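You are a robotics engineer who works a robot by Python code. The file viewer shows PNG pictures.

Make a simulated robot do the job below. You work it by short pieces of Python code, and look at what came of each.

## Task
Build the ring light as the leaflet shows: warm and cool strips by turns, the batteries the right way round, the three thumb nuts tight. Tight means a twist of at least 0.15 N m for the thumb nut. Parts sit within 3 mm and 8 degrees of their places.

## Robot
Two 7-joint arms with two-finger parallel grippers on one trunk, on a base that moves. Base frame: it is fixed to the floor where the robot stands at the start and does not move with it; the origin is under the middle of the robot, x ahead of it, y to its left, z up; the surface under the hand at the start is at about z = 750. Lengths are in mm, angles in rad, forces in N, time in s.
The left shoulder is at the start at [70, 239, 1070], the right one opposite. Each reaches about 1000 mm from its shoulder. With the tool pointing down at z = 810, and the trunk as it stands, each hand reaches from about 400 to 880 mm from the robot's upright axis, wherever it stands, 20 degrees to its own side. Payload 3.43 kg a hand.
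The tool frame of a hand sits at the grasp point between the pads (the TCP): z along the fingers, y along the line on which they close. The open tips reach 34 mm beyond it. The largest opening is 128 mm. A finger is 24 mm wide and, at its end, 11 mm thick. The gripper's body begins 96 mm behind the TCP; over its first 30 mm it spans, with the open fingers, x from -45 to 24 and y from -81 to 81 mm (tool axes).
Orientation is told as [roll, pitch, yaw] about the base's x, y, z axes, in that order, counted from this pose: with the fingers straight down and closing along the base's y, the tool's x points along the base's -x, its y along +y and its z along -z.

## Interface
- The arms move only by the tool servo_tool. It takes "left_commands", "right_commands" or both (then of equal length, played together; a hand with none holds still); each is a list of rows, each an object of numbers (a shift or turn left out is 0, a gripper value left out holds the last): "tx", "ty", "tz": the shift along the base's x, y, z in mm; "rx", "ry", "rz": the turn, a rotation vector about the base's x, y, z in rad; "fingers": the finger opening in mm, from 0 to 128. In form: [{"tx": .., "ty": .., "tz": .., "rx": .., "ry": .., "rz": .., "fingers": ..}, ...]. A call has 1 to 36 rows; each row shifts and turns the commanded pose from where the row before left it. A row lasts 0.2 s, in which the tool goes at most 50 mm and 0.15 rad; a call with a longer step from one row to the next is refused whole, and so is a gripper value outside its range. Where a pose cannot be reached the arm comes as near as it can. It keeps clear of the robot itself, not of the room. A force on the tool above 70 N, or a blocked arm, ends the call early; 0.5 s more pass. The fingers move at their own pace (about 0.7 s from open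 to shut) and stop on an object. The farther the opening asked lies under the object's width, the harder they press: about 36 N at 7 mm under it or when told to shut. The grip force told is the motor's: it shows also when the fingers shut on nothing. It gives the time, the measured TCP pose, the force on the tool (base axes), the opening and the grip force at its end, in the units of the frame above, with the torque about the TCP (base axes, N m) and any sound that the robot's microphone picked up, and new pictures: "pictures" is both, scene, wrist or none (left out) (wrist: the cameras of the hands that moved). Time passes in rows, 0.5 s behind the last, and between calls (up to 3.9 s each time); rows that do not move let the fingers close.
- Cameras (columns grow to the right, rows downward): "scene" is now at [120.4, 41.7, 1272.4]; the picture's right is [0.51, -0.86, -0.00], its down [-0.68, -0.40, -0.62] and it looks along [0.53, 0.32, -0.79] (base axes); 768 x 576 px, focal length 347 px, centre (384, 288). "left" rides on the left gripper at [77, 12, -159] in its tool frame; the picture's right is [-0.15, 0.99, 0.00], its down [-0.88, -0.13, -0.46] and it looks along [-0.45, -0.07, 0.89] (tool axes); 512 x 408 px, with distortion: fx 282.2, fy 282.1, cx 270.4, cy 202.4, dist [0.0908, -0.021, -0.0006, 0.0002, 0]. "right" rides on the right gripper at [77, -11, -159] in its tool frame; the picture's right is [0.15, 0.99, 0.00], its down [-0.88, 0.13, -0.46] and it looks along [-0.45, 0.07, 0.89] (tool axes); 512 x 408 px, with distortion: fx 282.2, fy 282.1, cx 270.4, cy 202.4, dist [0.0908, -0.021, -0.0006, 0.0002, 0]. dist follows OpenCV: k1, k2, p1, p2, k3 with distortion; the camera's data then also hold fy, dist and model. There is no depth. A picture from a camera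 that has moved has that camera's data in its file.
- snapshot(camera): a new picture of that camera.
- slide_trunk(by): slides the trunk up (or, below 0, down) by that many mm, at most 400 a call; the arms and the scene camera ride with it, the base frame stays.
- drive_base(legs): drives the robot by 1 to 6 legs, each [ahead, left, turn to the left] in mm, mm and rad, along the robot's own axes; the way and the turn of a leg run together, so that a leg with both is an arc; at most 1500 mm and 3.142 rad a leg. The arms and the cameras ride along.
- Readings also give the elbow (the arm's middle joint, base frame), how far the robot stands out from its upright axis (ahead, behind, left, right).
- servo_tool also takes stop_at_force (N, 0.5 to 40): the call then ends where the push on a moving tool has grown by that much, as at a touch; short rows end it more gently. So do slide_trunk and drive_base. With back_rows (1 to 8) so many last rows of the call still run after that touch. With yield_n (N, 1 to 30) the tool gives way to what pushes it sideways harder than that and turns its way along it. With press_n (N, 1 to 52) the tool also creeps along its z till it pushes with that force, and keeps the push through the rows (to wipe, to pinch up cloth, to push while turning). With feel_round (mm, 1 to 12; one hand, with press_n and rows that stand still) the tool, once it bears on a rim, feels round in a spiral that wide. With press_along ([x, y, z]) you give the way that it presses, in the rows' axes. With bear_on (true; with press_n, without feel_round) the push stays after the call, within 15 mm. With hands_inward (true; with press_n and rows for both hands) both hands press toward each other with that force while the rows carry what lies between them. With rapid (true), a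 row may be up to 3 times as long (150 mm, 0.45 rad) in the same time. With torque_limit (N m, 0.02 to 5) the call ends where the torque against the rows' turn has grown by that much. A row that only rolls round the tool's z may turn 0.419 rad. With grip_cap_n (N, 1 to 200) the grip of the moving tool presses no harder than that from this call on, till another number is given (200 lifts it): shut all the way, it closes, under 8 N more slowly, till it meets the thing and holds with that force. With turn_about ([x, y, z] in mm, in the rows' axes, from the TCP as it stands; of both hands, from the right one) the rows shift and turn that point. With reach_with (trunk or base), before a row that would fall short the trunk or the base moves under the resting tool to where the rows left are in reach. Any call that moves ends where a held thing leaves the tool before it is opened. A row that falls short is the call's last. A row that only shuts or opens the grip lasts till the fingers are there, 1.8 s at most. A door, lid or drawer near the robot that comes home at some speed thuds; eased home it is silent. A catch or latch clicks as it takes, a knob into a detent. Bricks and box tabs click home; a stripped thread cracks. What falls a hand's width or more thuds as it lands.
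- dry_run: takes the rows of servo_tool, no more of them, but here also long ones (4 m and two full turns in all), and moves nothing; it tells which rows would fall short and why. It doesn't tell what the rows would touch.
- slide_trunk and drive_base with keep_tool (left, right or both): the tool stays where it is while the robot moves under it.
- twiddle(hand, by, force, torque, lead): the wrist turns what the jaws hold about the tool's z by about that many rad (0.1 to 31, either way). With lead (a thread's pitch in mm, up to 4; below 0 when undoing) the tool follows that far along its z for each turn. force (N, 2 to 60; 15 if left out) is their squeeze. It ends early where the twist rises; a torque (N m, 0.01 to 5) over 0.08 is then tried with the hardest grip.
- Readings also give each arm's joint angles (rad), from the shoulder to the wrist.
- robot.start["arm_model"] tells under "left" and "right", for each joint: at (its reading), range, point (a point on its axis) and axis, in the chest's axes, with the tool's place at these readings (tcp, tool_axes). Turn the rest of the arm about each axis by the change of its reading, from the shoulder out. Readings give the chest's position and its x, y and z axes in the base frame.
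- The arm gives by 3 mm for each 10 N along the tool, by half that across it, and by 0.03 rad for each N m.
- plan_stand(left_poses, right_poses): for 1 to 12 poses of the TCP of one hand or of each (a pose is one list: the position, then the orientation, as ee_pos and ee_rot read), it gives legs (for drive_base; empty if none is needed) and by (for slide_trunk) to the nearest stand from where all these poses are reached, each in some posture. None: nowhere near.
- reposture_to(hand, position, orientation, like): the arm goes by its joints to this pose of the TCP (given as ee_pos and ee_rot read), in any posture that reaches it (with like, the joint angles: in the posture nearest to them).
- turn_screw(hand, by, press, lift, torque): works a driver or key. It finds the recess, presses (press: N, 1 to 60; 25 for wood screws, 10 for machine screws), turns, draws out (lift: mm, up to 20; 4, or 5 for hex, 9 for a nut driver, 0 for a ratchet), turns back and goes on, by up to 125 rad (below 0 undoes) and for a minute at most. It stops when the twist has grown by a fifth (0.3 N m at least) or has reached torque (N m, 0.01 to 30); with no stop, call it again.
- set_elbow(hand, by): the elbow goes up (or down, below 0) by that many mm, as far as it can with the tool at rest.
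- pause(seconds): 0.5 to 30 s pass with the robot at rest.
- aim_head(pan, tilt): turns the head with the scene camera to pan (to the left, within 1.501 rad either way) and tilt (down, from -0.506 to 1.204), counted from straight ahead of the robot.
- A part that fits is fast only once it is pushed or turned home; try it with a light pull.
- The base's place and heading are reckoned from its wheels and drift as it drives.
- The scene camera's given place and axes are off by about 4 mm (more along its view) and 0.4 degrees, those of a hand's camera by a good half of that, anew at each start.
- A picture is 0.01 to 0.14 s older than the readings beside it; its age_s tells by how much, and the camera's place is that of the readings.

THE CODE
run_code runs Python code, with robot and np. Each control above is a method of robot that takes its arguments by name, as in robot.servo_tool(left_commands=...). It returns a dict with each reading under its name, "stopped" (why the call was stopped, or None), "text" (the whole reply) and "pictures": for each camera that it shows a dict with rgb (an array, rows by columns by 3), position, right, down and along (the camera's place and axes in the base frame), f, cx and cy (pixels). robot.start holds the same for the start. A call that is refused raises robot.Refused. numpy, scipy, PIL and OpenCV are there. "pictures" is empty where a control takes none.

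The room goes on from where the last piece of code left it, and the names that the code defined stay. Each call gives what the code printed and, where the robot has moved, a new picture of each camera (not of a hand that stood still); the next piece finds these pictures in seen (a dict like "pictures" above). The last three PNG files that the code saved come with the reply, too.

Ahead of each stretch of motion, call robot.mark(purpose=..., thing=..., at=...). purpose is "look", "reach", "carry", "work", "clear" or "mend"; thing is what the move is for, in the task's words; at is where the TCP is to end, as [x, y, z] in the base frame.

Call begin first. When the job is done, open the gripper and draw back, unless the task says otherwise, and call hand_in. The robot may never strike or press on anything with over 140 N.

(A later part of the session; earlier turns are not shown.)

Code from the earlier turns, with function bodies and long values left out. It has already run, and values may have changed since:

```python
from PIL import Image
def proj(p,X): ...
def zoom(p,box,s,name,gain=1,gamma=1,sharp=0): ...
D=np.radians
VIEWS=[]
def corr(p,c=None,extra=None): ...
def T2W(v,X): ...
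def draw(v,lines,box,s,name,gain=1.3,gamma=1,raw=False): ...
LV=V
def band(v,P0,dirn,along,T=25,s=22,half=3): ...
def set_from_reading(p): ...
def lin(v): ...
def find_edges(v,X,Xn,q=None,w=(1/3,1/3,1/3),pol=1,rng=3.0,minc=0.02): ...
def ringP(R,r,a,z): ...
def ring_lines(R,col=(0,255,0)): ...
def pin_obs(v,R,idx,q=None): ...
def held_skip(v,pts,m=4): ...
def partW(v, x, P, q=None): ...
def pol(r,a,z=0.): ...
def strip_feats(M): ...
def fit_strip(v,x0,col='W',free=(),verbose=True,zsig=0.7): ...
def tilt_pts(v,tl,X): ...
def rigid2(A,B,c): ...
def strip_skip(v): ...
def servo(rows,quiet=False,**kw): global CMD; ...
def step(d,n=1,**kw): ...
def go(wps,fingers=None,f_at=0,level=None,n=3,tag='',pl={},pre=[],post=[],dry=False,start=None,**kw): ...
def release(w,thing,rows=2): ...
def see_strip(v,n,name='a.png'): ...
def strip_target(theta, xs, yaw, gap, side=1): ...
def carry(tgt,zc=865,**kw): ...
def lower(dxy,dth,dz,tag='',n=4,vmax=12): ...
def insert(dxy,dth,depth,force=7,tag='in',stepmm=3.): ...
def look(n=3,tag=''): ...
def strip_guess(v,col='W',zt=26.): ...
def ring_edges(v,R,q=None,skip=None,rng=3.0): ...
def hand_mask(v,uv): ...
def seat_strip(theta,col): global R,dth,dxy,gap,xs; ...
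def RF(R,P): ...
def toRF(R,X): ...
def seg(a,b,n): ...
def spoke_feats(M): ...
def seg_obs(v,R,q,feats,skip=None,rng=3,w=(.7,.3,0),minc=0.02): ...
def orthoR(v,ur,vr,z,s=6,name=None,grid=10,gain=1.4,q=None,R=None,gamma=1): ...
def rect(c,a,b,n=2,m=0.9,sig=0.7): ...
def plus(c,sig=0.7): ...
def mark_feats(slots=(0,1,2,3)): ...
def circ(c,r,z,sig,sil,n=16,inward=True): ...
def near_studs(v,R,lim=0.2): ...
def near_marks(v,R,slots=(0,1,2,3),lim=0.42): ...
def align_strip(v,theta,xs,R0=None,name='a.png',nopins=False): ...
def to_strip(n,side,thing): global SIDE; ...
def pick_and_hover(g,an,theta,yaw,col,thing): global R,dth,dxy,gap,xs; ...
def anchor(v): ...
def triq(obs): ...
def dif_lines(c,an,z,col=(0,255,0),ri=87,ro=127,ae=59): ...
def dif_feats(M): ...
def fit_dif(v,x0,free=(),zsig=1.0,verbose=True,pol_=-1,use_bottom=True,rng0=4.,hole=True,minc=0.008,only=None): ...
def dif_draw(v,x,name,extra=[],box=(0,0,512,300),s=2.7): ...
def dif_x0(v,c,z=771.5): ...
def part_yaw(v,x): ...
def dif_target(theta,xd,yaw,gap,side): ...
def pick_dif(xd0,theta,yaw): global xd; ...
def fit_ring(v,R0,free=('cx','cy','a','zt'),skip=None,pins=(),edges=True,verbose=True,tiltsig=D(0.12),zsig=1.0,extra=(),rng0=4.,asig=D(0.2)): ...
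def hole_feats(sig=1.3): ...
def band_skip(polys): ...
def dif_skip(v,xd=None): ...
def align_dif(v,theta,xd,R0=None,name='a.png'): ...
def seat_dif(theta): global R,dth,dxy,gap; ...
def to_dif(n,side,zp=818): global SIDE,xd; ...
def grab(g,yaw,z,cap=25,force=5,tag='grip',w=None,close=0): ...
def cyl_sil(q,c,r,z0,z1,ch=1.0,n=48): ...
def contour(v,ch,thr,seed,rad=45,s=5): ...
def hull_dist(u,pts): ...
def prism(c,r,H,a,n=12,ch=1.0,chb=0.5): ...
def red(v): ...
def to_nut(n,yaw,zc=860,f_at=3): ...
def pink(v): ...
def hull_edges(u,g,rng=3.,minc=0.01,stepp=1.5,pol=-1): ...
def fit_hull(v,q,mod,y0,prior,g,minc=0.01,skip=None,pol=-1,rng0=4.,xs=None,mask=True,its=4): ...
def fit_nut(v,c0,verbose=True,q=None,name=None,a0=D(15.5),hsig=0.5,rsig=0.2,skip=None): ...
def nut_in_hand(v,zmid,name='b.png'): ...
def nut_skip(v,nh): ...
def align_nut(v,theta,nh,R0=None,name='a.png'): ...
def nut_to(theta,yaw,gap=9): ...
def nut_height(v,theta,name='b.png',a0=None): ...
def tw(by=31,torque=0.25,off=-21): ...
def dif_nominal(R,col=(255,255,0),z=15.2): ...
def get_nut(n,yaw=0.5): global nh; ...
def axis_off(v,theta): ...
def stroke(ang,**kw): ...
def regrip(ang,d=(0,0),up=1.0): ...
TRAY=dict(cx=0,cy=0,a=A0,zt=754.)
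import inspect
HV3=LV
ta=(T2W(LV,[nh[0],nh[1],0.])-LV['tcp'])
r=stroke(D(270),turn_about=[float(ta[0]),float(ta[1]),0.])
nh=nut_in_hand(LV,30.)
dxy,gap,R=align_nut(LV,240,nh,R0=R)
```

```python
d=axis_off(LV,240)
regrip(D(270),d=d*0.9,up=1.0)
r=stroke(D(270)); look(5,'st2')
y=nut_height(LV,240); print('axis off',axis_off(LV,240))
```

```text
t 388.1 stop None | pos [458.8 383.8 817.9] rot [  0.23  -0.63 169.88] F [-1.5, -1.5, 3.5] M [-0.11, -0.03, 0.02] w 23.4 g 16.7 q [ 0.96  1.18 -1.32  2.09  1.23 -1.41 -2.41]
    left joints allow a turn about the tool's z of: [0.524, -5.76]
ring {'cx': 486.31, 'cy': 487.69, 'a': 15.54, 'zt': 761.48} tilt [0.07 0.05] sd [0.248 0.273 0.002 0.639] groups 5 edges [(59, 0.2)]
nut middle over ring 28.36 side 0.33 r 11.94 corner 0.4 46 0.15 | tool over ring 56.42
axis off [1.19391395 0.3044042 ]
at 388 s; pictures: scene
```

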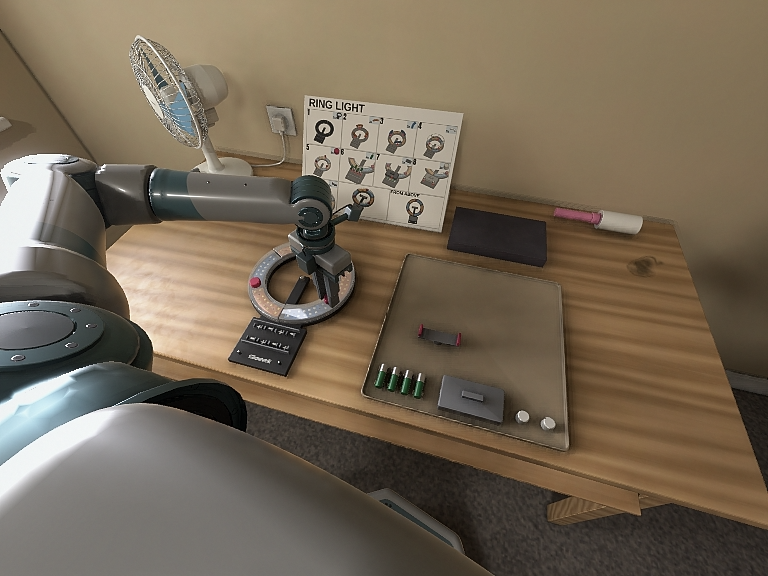

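```python
zoom(LV,(200,110,330,230),7,'a.png',1.3)
nh=nut_in_hand(LV,30.)
for v in VIEWS[-60:]:
    if v.get('tag') in ('st1','st2','nin240b','tw') or 'st' in str(v.get('tag')) or 'nin' in str(v.get('tag')): print(v.get('tag'),np.round(v['tcp'],1),np.degrees(v['rpy']).round(1), (v['tcp'][2]-v['R']['zt']).round(2) if 'R' in v else None)
```

```text
nut in hand [ 0.31 -0.24] 46 0.19
nin0 [590.2 515.3 817.3] [  0.1  -0.2 104.9] 55.29
tw [590.  514.8 816. ] [ -0.4   0.3 -32.6] 54.24
nin120 [410.5 562.4 819. ] [ -0.3  -0.1 109.8] 56.2
tw [409.  561.7 816.1] [  -0.2   -0.6 -106.3] 53.52
nin240 [459.9 385.  824.5] [ 0.2 -0.3 79.7] 62.69
nin240b [459.4 383.2 819. ] [-0.1 -0.3 79.7] 56.93
st1 [456.7 383.5 818.7] [  0.1  -0.4 169.7] 56.76
st2 [458.8 383.8 817.9] [  0.2  -0.6 169.9] 56.42
at 388 s; pictures: a.png, b.png
```

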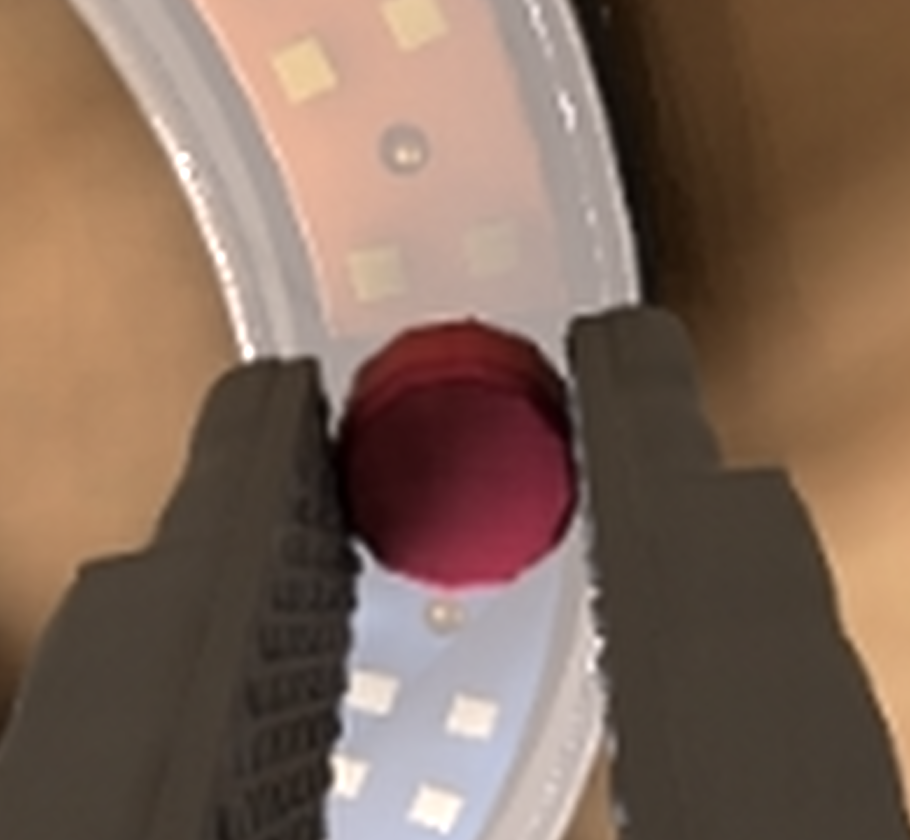

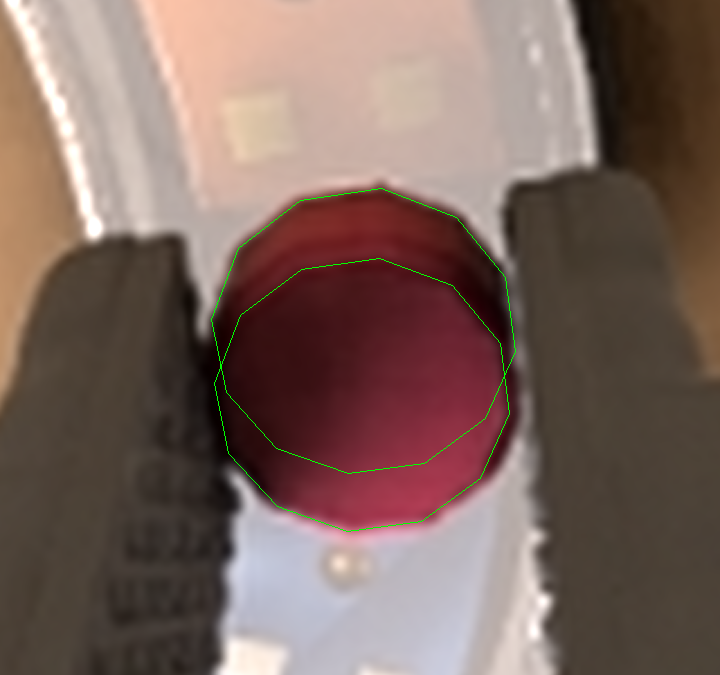

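```python
regrip(D(270),d=(0.4,0),up=1.2)
r=stroke(D(270))
if not r['stopped']:
    regrip(D(270),up=1.2)
    r=stroke(D(270))
look(5,'st4')
y=nut_height(LV,240); print('axis off',axis_off(LV,240)); nh=nut_in_hand(LV,30.)
```

```text
t 396.6 stop None | pos [458.8 383.6 817.4] rot [  0.06  -0.74 169.88] F [-0.2, -1.7, 2.4] M [-0.1, 0.03, 0.02] w 24.0 g 16.8 q [ 0.91  1.18 -1.25  2.09  1.22 -1.44 -2.42]
    left joints allow a turn about the tool's z of: [0.524, -5.76]
t 405.1 stop None | pos [458.6 382.7 815.7] rot [  0.11  -0.57 169.65] F [-1.9, -1.4, 1.8] M [0.06, 0.01, -0.02] w 23.4 g 17.5 q [ 0.87  1.17 -1.21  2.09  1.21 -1.46 -2.43]
    left joints allow a turn about the tool's z of: [0.524, -5.76]
ring {'cx': 486.09, 'cy': 486.63, 'a': 15.42, 'zt': 760.52} tilt [0.05 0.02] sd [0.312 0.313 0.003 0.883] groups 4 edges [(47, 0.29)]
nut middle over ring 26.43 side 0.44 r 11.93 corner 1.7 45 0.15 | tool over ring 55.18
axis off [0.9007783  0.35373951]
nut in hand [ 0.28 -0.14] 46 0.18
at 405 s; pictures: scene, b.png
```

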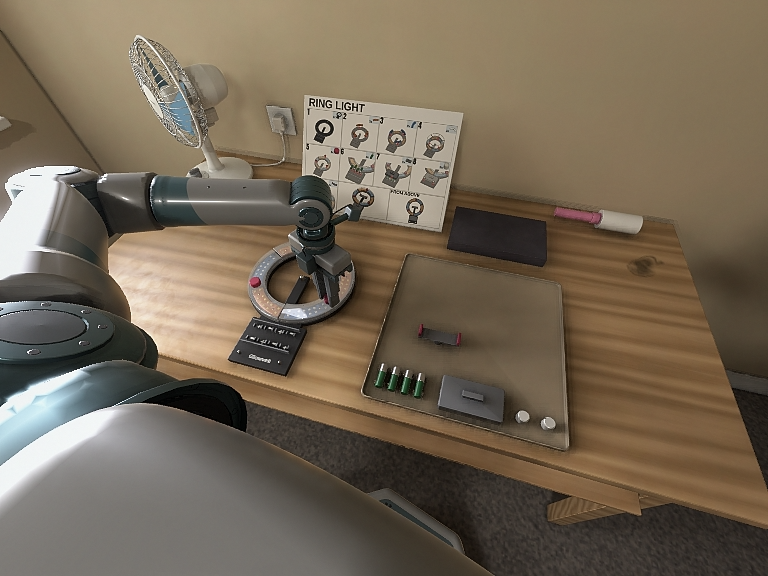

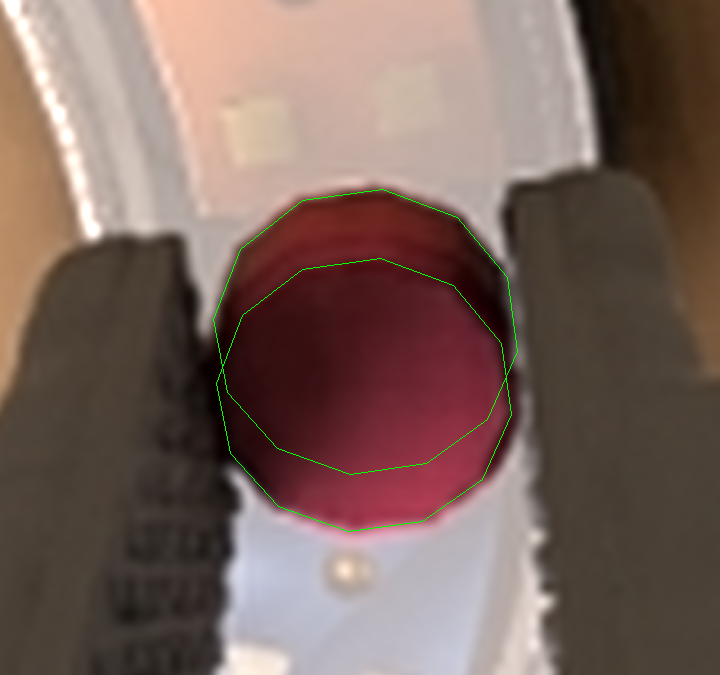

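```python
servo([dict(fingers=32)],quiet=True)
servo([dict(tx=0.5,ty=0.2,tz=1.5,rz=D(15))]+[dict(rz=D(22))]*5+[dict(tz=0)],quiet=True)
r=tw(by=12,off=-52); print(r['text'][-900:])
y=nut_height(LV,240)
```

```text
t 465.2 stop the twist at the wrist rose to the torque asked for | pos [459.9 383.4 815.1] rot [  -0.52   -0.29 -104.74] F [0.4, -0.3, -0.4] M [0.01, -0.02, -0.01] w 38.4 g 0.1 q [ 0.66  1.13 -0.93  2.09  1.17 -1.56 -0.99]
    fingers rolled: 10.105 | strokes: 8 | stopped: the twist at the wrist rose to the torque asked for
5, 0.54, -0.1]
left_moment: [0.01, -0.02, -0.01]
left_grip_width: 38.4
left_grasp_force: 0.1
left_joint angles: [0.658, 1.126, -0.93, 2.087, 1.168, -1.562, -0.986]
left_elbow: [213.1, 614.5, 1068.6]
right_ee_pos: [450.2, -399.9, 1101.2]
right_ee_rot: [0.0, -0.001, -0.352]
right_force: [0.7, 0.3, 0.2]
right_mean force: [-0.04, -0.03, 0.02]
right_moment: [0.02, -0.05, 0.04]
right_grip_width: 127.9
right_grasp_force: 0.0
right_joint angles: [1.773, 1.274, -1.452, 2.164, -1.347, 1.792, -1.871]
right_elbow: [223.5, -636.9, 1258.2]
trunk travel left (down, up): [-702.0, 238.0]
robot x, y, heading: [-0.9, -1.6, -0.002]
stands out: [530.0, 299.0, 698.0, 715.0]
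chest position: [3.7, -0.9, 1220.6]
chest axes: [[1.0, 0.0, -0.0028], [0.0, 1.0, 0.0001], [0.0028, -0.0001, 1.0]]
head pan, tilt: [0.539, 0.901]
fingers rolled: 10.105
strokes: 8
stopped: the twist at the wrist rose to the torque asked for
ring {'cx': 486.07, 'cy': 486.46, 'a': 15.48, 'zt': 762.01} tilt [0.01 0.01] sd [0.263 0.176 0.001 0.335] groups 5 edges [(73, 0.5)]
nut middle over ring 22.77 side -0.77 r 11.78 corner 5.4 72 0.22 | tool over ring 53.09
at 465 s; pictures: scene, left
```

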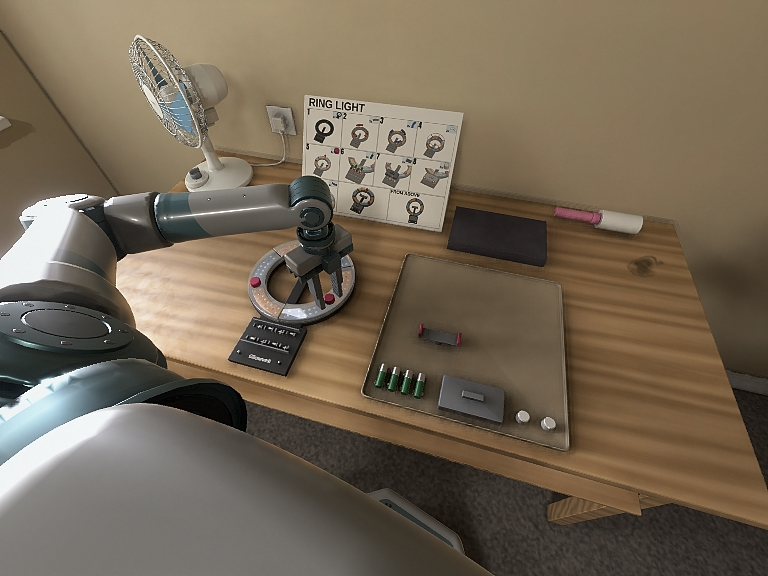

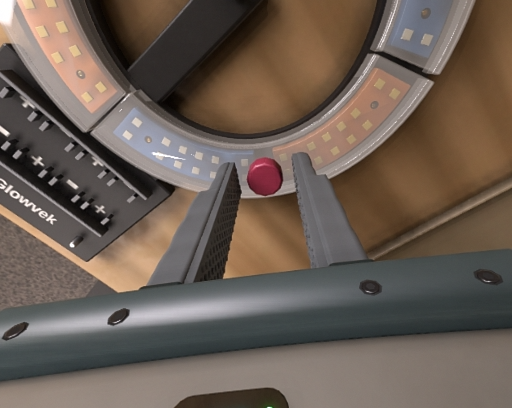

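```python
print([ (i,v.get('tag')) for i,v in enumerate(VIEWS)])
TW3=LV
PN3=[v for v in VIEWS if v.get('tag')=='preN3'][-1]
zoom(PN3,(280,0,512,130),6,'a.png',1.5)
zoom(TW3,(0,30,190,270),6,'b.png',2.0)
zoom(HV3,(350,30,512,250),6,'c.png',2.0)
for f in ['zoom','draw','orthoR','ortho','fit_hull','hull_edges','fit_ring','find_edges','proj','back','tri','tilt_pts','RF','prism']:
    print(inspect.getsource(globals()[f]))
```

```text
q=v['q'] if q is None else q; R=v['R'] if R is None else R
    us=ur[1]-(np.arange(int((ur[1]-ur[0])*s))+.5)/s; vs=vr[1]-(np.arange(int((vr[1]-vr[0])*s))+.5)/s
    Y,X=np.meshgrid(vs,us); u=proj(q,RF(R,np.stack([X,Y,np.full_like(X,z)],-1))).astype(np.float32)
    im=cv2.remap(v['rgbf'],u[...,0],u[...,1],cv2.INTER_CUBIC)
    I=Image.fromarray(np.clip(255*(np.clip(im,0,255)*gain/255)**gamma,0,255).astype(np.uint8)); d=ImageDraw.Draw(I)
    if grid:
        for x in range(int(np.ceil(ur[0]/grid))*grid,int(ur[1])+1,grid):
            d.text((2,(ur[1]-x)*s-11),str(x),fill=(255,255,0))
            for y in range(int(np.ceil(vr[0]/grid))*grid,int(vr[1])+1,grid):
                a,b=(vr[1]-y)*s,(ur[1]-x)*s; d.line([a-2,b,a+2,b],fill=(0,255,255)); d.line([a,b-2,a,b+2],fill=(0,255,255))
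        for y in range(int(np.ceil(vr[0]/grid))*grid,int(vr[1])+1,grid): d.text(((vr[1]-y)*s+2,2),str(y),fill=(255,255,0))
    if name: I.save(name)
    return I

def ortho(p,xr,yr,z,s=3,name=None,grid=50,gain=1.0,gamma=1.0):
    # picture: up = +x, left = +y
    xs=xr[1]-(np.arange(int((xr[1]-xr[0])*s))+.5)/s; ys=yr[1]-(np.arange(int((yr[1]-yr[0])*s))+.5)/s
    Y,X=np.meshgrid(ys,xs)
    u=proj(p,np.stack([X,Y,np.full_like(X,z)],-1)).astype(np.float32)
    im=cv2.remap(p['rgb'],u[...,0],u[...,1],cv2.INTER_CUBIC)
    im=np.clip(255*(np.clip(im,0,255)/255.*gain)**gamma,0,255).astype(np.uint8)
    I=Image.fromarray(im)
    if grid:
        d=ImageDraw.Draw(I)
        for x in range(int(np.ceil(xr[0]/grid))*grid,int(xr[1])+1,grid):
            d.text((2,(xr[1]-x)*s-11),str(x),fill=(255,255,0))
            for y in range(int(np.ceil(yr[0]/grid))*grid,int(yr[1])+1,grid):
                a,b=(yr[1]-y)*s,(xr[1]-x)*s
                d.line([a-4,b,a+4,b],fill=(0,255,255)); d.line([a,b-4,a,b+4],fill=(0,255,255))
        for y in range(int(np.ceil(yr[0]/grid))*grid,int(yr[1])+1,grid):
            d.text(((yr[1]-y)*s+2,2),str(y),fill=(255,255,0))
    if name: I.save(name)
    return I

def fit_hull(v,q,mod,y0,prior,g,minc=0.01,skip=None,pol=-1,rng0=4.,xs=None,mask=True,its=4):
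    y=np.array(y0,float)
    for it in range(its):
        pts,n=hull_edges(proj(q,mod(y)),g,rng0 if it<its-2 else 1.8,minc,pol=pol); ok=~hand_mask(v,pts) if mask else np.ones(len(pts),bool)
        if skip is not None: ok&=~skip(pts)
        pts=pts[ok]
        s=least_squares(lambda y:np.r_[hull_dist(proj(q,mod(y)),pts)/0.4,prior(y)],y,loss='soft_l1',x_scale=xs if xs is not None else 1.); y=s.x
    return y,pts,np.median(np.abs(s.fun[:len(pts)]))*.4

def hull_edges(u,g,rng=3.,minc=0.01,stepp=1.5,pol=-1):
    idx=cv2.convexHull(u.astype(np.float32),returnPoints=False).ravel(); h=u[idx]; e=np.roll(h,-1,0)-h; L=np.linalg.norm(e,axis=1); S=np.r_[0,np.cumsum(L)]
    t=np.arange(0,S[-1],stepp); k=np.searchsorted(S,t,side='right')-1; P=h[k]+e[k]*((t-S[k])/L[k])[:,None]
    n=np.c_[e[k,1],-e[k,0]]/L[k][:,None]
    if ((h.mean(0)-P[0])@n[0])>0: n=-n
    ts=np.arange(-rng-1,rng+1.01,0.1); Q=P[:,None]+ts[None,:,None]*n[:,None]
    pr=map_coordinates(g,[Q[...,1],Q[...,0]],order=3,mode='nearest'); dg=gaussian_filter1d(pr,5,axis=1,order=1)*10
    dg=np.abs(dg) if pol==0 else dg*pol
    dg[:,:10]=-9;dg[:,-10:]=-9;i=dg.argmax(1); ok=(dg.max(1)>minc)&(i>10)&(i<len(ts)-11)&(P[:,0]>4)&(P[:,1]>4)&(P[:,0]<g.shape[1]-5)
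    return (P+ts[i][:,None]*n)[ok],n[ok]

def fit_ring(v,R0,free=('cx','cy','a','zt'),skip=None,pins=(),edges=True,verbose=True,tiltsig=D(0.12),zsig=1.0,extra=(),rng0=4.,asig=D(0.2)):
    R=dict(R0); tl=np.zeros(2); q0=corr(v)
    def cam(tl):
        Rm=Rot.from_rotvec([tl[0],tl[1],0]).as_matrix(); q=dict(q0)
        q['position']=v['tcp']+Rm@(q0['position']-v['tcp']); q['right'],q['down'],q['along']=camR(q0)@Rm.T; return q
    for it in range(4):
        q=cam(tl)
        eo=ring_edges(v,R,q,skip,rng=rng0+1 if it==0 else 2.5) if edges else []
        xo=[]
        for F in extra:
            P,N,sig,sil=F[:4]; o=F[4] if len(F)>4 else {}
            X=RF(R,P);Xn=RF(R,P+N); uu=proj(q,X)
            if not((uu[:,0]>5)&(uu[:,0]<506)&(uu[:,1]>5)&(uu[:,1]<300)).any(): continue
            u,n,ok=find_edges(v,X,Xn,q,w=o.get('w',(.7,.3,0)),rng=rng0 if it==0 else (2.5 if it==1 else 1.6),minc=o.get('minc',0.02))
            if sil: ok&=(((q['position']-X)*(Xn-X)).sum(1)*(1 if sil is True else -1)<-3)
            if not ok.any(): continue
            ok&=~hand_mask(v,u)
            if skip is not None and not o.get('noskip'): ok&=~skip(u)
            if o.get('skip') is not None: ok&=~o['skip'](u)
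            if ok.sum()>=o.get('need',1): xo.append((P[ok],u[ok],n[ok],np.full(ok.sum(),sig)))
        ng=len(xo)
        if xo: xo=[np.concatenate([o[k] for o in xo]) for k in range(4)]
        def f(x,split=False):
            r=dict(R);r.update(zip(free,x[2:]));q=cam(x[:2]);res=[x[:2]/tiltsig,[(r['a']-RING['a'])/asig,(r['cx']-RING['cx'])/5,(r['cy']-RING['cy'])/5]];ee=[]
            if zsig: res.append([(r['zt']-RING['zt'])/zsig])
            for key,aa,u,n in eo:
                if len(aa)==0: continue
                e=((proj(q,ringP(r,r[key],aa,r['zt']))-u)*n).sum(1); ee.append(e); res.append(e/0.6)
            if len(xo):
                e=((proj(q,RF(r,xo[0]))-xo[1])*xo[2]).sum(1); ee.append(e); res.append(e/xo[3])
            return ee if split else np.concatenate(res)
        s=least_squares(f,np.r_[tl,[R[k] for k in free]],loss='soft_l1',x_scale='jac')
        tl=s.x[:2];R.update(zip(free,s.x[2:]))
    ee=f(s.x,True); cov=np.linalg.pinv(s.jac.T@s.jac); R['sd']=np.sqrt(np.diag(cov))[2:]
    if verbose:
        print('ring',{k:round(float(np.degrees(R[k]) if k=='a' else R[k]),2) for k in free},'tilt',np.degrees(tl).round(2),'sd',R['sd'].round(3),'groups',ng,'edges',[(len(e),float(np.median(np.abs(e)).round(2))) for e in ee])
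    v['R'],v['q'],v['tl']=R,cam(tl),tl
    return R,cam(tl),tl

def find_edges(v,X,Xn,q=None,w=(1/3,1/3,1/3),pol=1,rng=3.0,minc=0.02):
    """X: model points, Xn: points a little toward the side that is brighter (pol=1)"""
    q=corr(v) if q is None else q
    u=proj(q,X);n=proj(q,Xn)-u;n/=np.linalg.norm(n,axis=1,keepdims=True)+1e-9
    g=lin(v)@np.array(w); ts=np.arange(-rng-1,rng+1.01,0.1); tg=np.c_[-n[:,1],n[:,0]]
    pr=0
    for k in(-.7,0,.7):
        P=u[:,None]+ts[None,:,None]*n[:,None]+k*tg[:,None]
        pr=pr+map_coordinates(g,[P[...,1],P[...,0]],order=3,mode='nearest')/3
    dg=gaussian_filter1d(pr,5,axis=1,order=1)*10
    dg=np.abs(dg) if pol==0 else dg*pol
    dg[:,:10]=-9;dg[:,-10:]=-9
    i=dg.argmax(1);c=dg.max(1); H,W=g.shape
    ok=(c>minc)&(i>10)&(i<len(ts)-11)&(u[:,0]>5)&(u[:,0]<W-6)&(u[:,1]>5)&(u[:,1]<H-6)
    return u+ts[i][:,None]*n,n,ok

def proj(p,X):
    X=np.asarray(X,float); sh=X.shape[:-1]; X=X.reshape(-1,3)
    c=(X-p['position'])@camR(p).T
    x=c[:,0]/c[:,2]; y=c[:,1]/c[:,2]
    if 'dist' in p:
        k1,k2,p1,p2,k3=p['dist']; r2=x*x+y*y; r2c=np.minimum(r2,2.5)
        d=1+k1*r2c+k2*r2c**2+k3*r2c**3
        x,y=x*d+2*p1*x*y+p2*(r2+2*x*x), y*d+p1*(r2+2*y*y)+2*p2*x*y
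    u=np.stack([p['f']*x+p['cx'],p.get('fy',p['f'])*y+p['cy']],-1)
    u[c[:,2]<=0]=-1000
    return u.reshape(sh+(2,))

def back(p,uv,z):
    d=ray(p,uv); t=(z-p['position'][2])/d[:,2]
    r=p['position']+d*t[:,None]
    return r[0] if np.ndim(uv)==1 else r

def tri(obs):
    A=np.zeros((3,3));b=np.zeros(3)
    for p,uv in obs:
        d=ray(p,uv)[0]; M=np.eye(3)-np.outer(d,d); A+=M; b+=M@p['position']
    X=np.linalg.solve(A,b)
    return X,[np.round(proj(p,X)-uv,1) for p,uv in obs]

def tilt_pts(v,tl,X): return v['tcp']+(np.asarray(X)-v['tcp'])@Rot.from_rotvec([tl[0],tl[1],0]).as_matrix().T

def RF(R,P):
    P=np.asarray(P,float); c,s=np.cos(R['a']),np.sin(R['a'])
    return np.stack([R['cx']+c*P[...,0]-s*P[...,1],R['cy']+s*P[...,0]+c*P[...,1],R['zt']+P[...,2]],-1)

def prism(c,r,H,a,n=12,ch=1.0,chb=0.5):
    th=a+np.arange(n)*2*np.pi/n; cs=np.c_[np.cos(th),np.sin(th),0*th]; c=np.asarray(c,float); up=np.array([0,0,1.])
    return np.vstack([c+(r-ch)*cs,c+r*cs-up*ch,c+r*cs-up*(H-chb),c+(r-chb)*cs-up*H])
at 465 s; pictures: a.png, b.png, c.png
```

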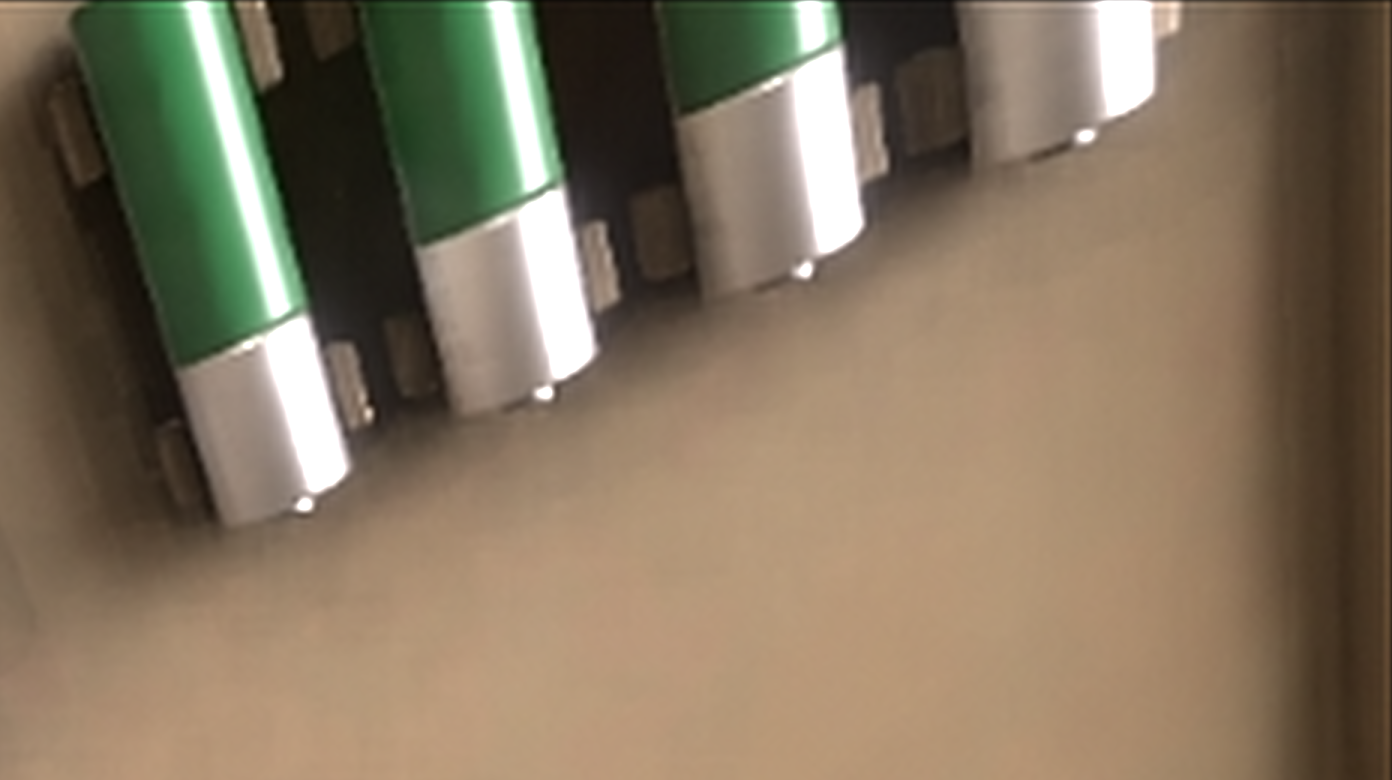

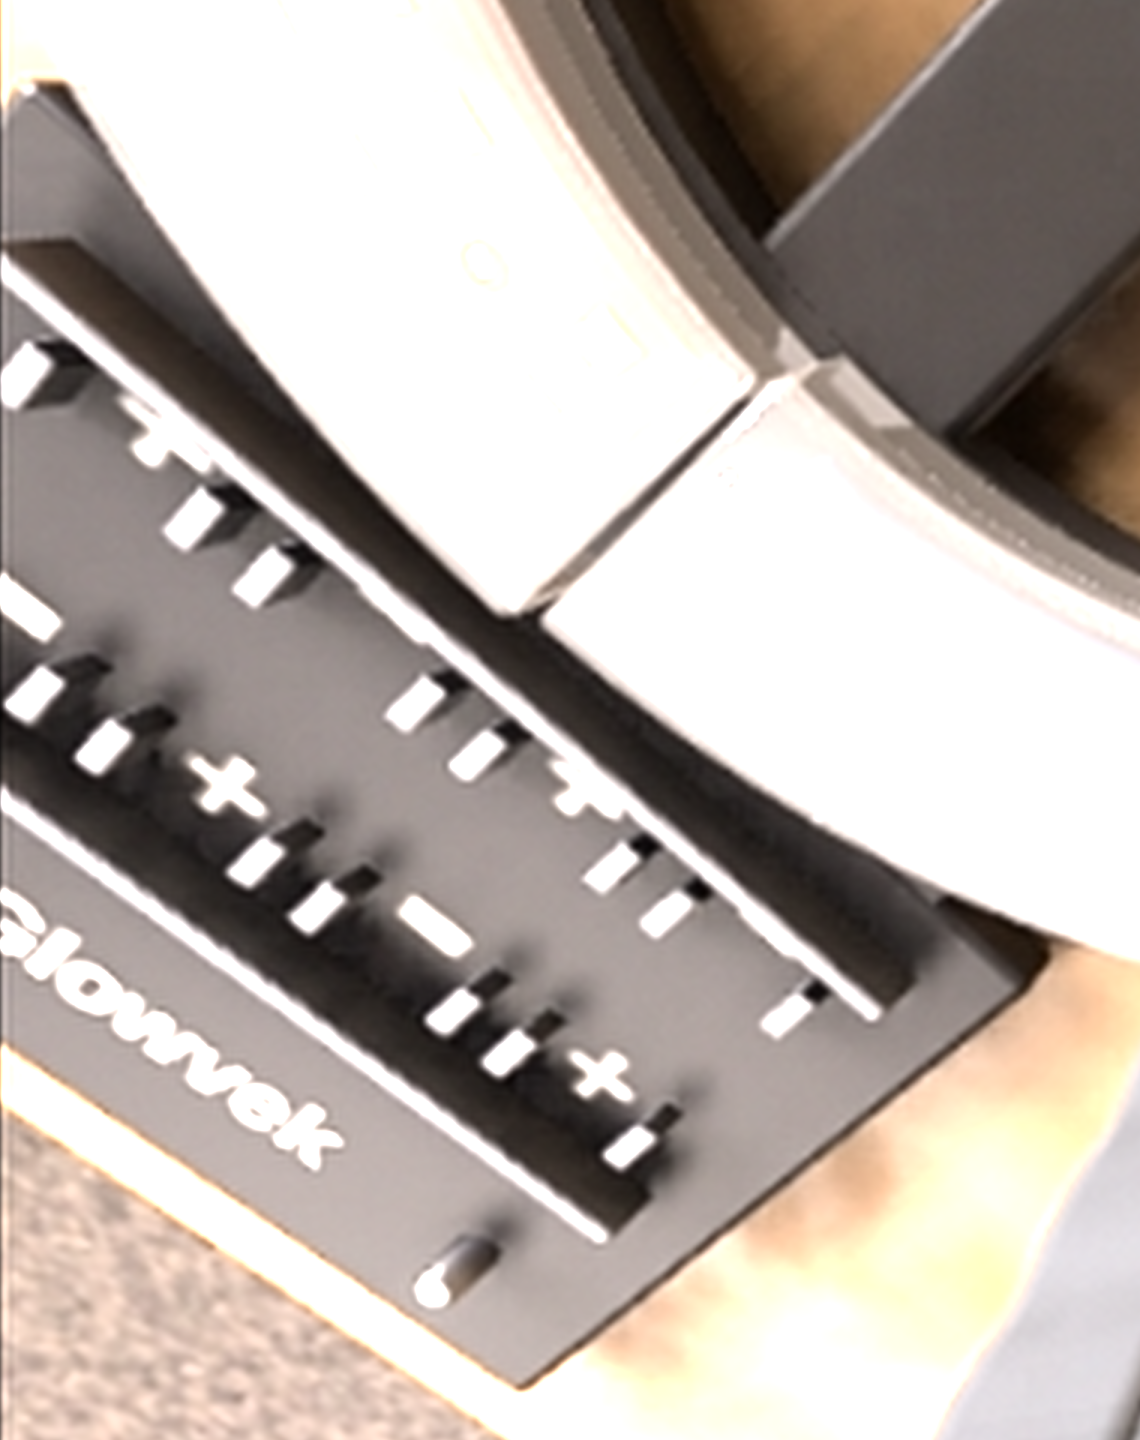

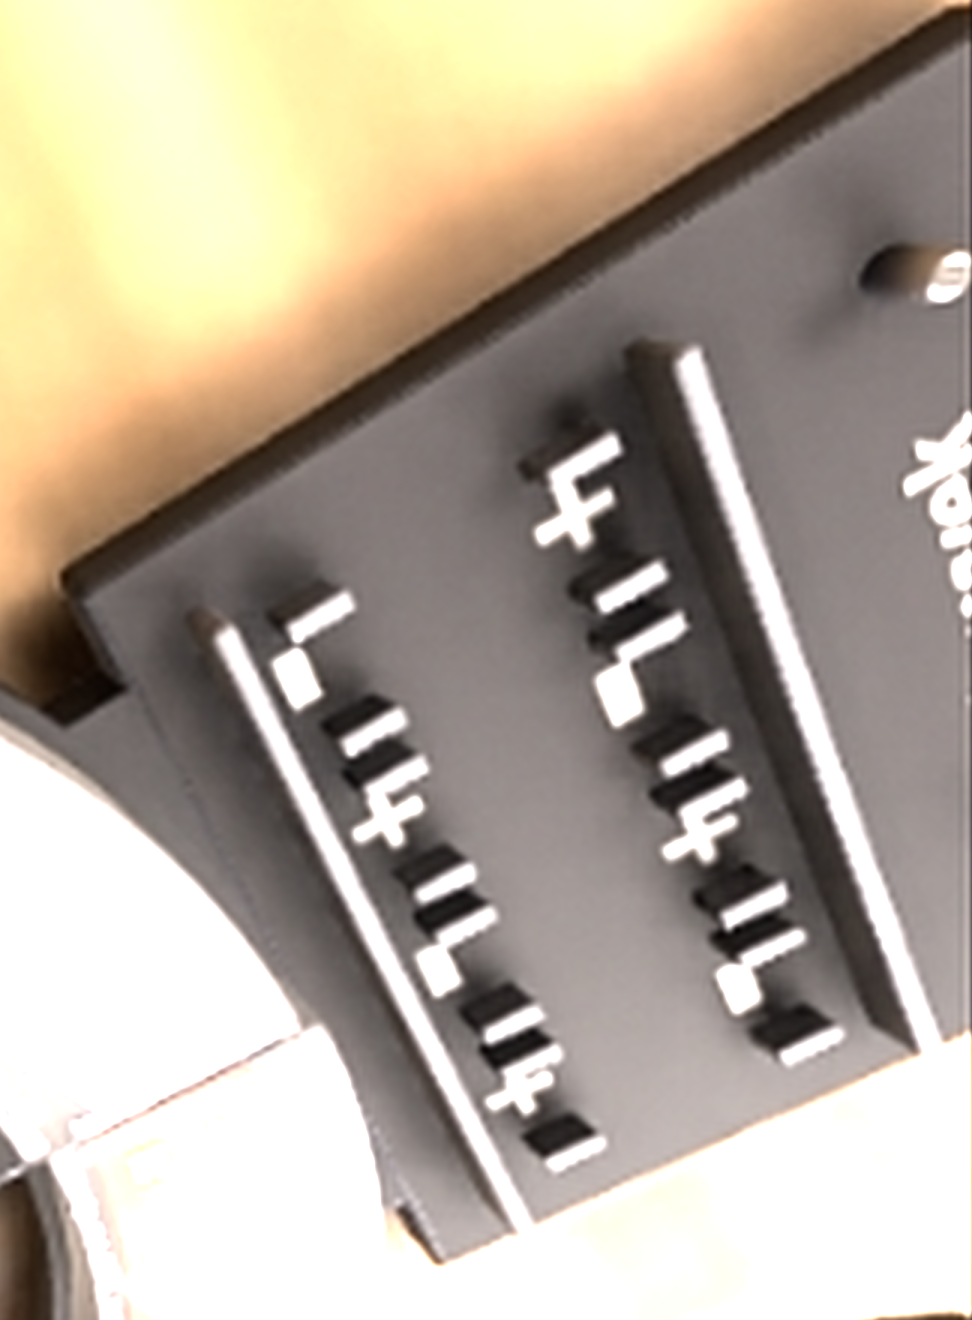

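```python
print([ (i,v.get('tag')) for i,v in enumerate(VIEWS)])
v=PN3; q=corr(v); w=34.7
L=[]
for s in(1,-1):
    for x in (12,-12):
        L.append((T2W(v,np.array([[x,s*w/2,0],[x,s*w/2,34],[x,s*(w/2+11),34],[x,s*(w/2+11),10]])),(0,255,0) if x>0 else (255,255,0)))
draw(q,L,(200,135,330,225),10,'a.png',raw=True,gain=1.5)
v=TW3; q=corr(v); w=38.4
L=[]
for s in(1,-1):
    for x in (12,-12):
        L.append((T2W(v,np.array([[x,s*w/2,0],[x,s*w/2,34],[x,s*(w/2+11),34],[x,s*(w/2+11),10]])),(0,255,0) if x>0 else (255,255,0)))
draw(q,L,(200,135,330,225),10,'b.png',raw=True,gain=1.2)
```

```text
[(0, 'start'), (1, 'hoverW1'), (2, 'preW1'), (3, 'preW1b'), (4, 'aboveW1'), (5, 'touchW1'), (6, 'preW1c'), (7, 'downW1'), (8, 'gripW1'), (9, 'hov30'), (10, 'low30'), (11, 'low30b'), (12, 'low30c'), (13, 'in30'), (14, 'in30b'), (15, 'pull30'), (16, 'in30c'), (17, 'rel30'), (18, 'preW2'), (19, 'grip'), (20, 'hov150'), (21, 'hov150b'), (22, 'low150'), (23, 'in'), (24, 'preW3'), (25, 'grip'), (26, 'hov270'), (27, 'low270'), (28, 'in'), (29, 'preC1'), (30, 'grip'), (31, 'hov210'), (32, 'low210'), (33, 'in'), (34, 'preC2'), (35, 'grip'), (36, 'hov90'), (37, 'low90'), (38, 'in'), (39, 'preC3'), (40, 'grip'), (41, 'hov330'), (42, 'low330'), (43, 'in'), (44, 'preD3'), (45, 'grip'), (46, 'dhov0'), (47, 'dlow0'), (48, 'din0'), (49, 'preD2'), (50, 'grip'), (51, 'dhov120'), (52, 'dlow120'), (53, 'din120'), (54, 'preD1'), (55, 'grip'), (56, 'dhov240'), (57, 'dlow240'), (58, 'din240'), (59, 'dfix240'), (60, 'dfix240'), (61, 'din240b'), (62, 'rel240'), (63, 'preN1'), (64, 'grip'), (65, 'nhov0'), (66, 'nlow0'), (67, 'nin0'), (68, 'turn0'), (69, 'tw0'), (70, 'tw'), (71, 'preN2'), (72, 'grip'), (73, 'nhov120'), (74, 'nlow120'), (75, 'nin120'), (76, 'cent120'), (77, 's1'), (78, 's2'), (79, 's3'), (80, 's4'),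 (81, 'tw'), (82, 'preN3'), (83, 'grip'), (84, 'nhov240'), (85, 'nlow240'), (86, 'nin240'), (87, 'nin240b'), (88, 'st1'), (89, 'st2'), (90, 'st4'), (91, 'tw')]
(v, ur, vr, z, s=6, name=None, grid=10, gain=1.4, q=None, R=None, gamma=1)
at 465 s; pictures: a.png, b.png
```

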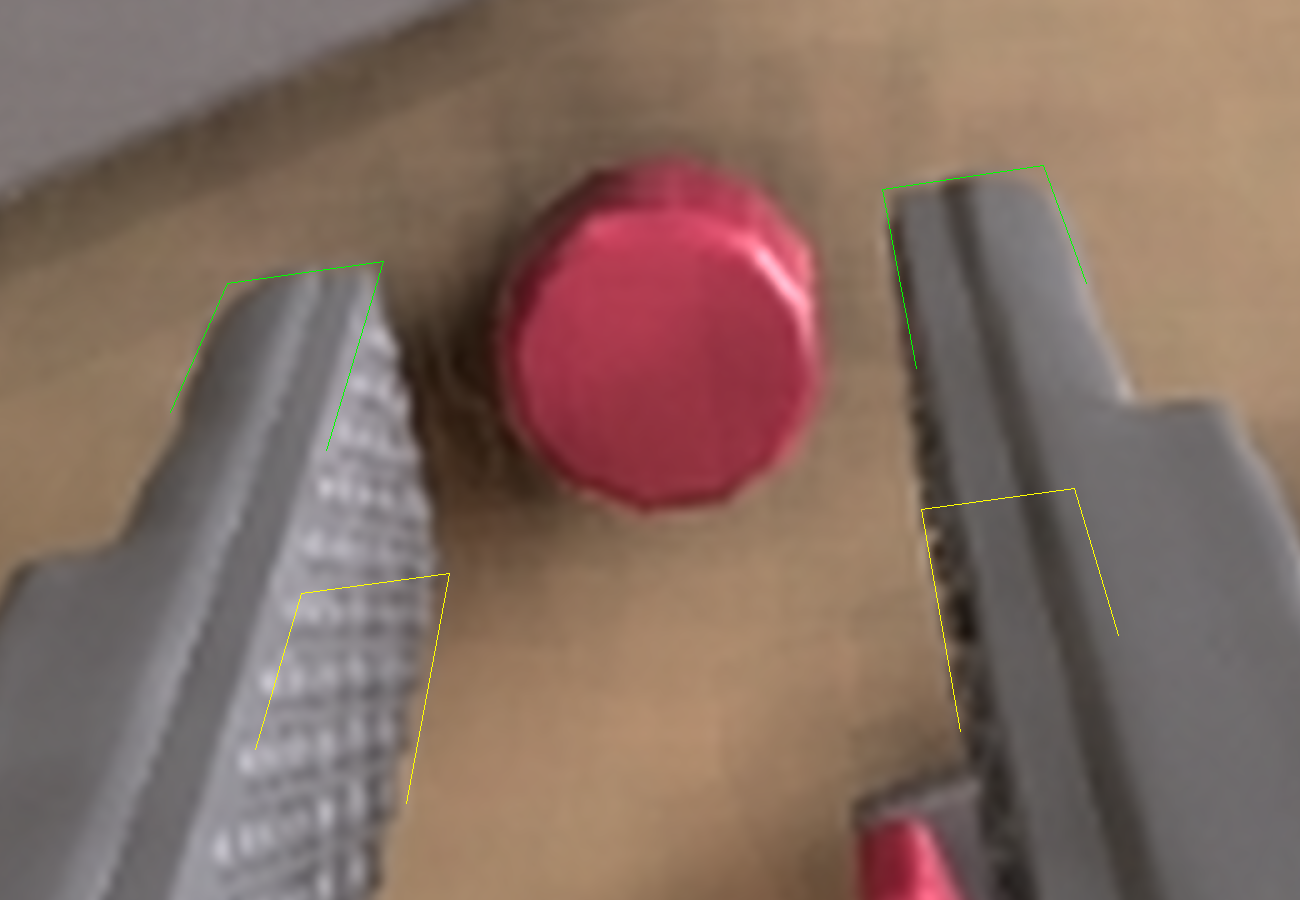

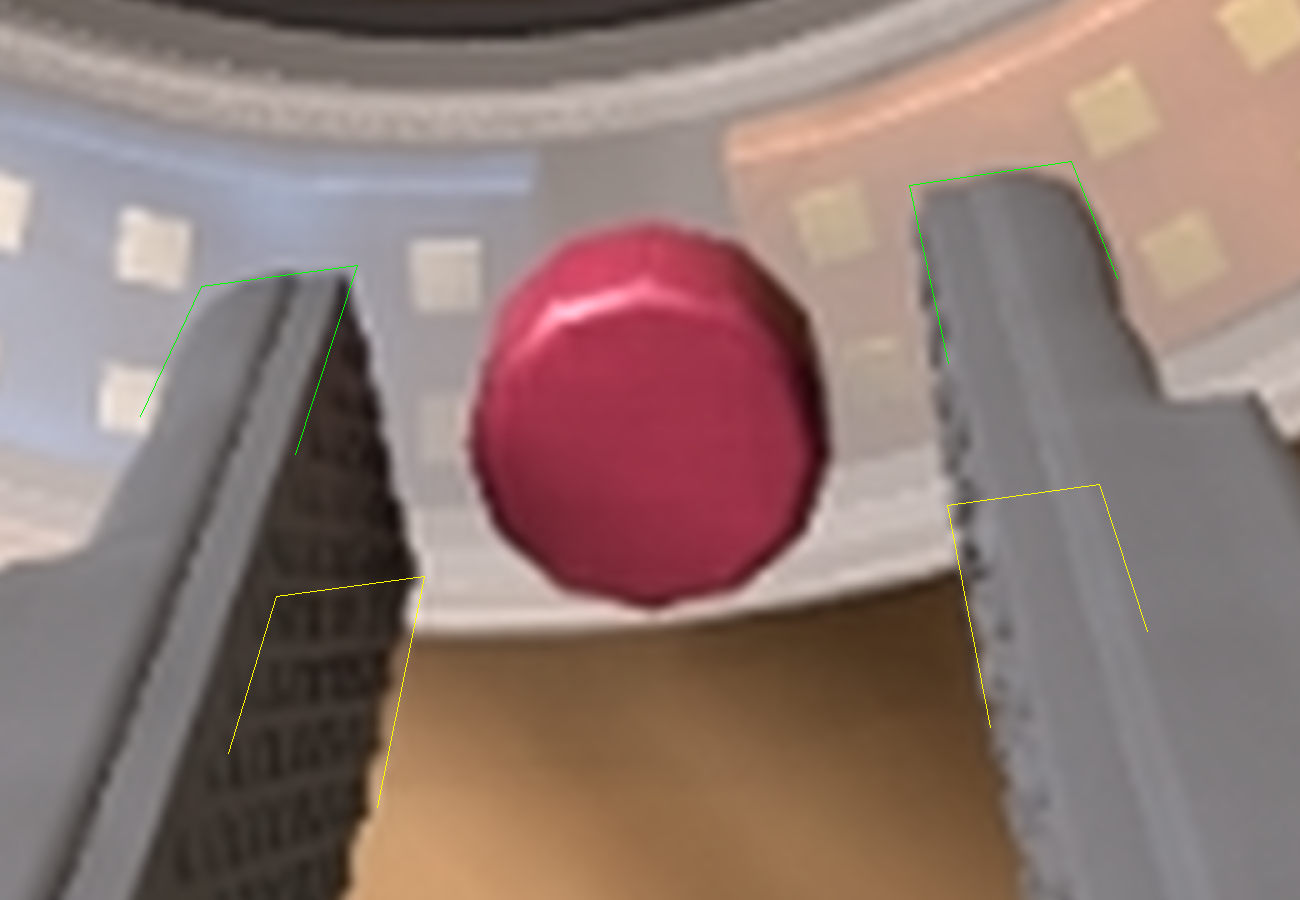

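```python
Pb=RF(TRAY,[409,47,7])
for i,v in enumerate(VIEWS):
    u=proj(corr(v),Pb)
    if 0<u[0]<512 and 0<u[1]<300: print(i,v['tag'],u.round(0),np.round(v['tcp']),np.degrees(v['rpy'][2]).round(0),'q' in v)
ims=[zoom(VIEWS[i],(0,0,512,300),1.5,None,1.3) for i in(63,64,71,72)]
I=Image.new('RGB',(1536,900))
for k,im in enumerate(ims): I.paste(im,((k%2)*768,(k//2)*450))
I.save('a.png')
```

```text
44 preD3 [  5. 115.] [564. 146. 822.] -74.0 False
63 preN1 [234.  81.] [441. 166. 812.] 0.0 False
64 grip [222.  84.] [442. 172. 790.] 1.0 False
71 preN2 [304.  40.] [457. 120. 812.] 1.0 False
72 grip [308.  51.] [452. 120. 792.] 1.0 False
82 preN3 [386.  10.] [464.  72. 811.] 1.0 False
at 465 s; pictures: a.png
```

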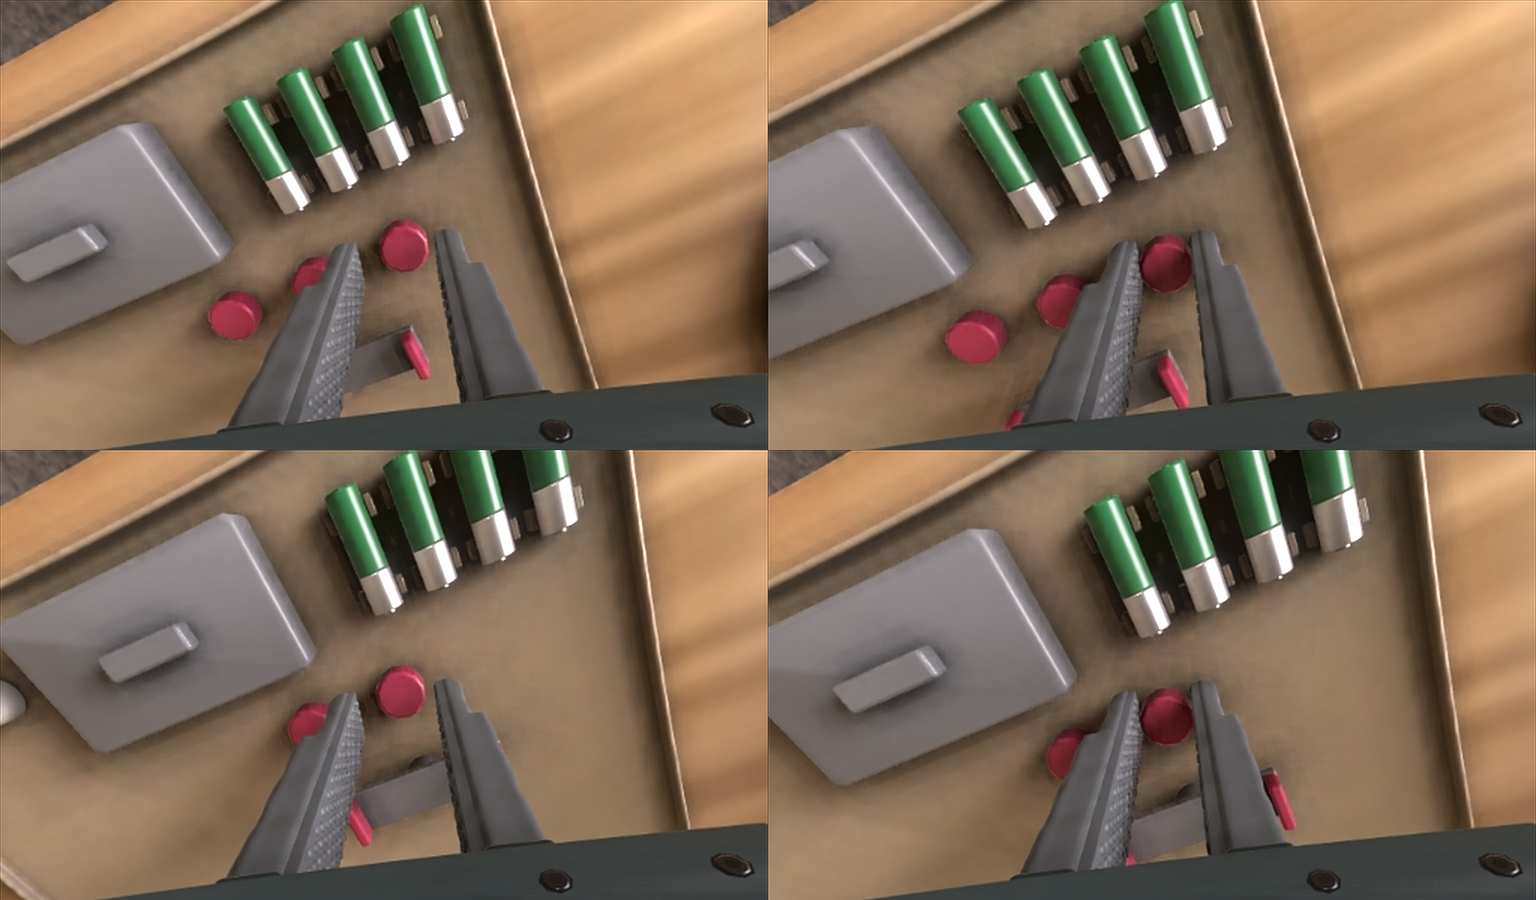

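```python
orthoR(VIEWS[64],(375,445),(-10,110),7.25,10,'a.png',q=corr(VIEWS[64]),R=TRAY,gain=2.0,gamma=0.8)
orthoR(VIEWS[72],(375,445),(-10,110),7.25,10,'b.png',q=corr(VIEWS[72]),R=TRAY,gain=2.0,gamma=0.8)
zoom(VIEWS[44],(0,30,110,200),8,'c.png',gain=2,gamma=0.8)
```

```text
at 465 s; pictures: a.png, b.png, c.png
```

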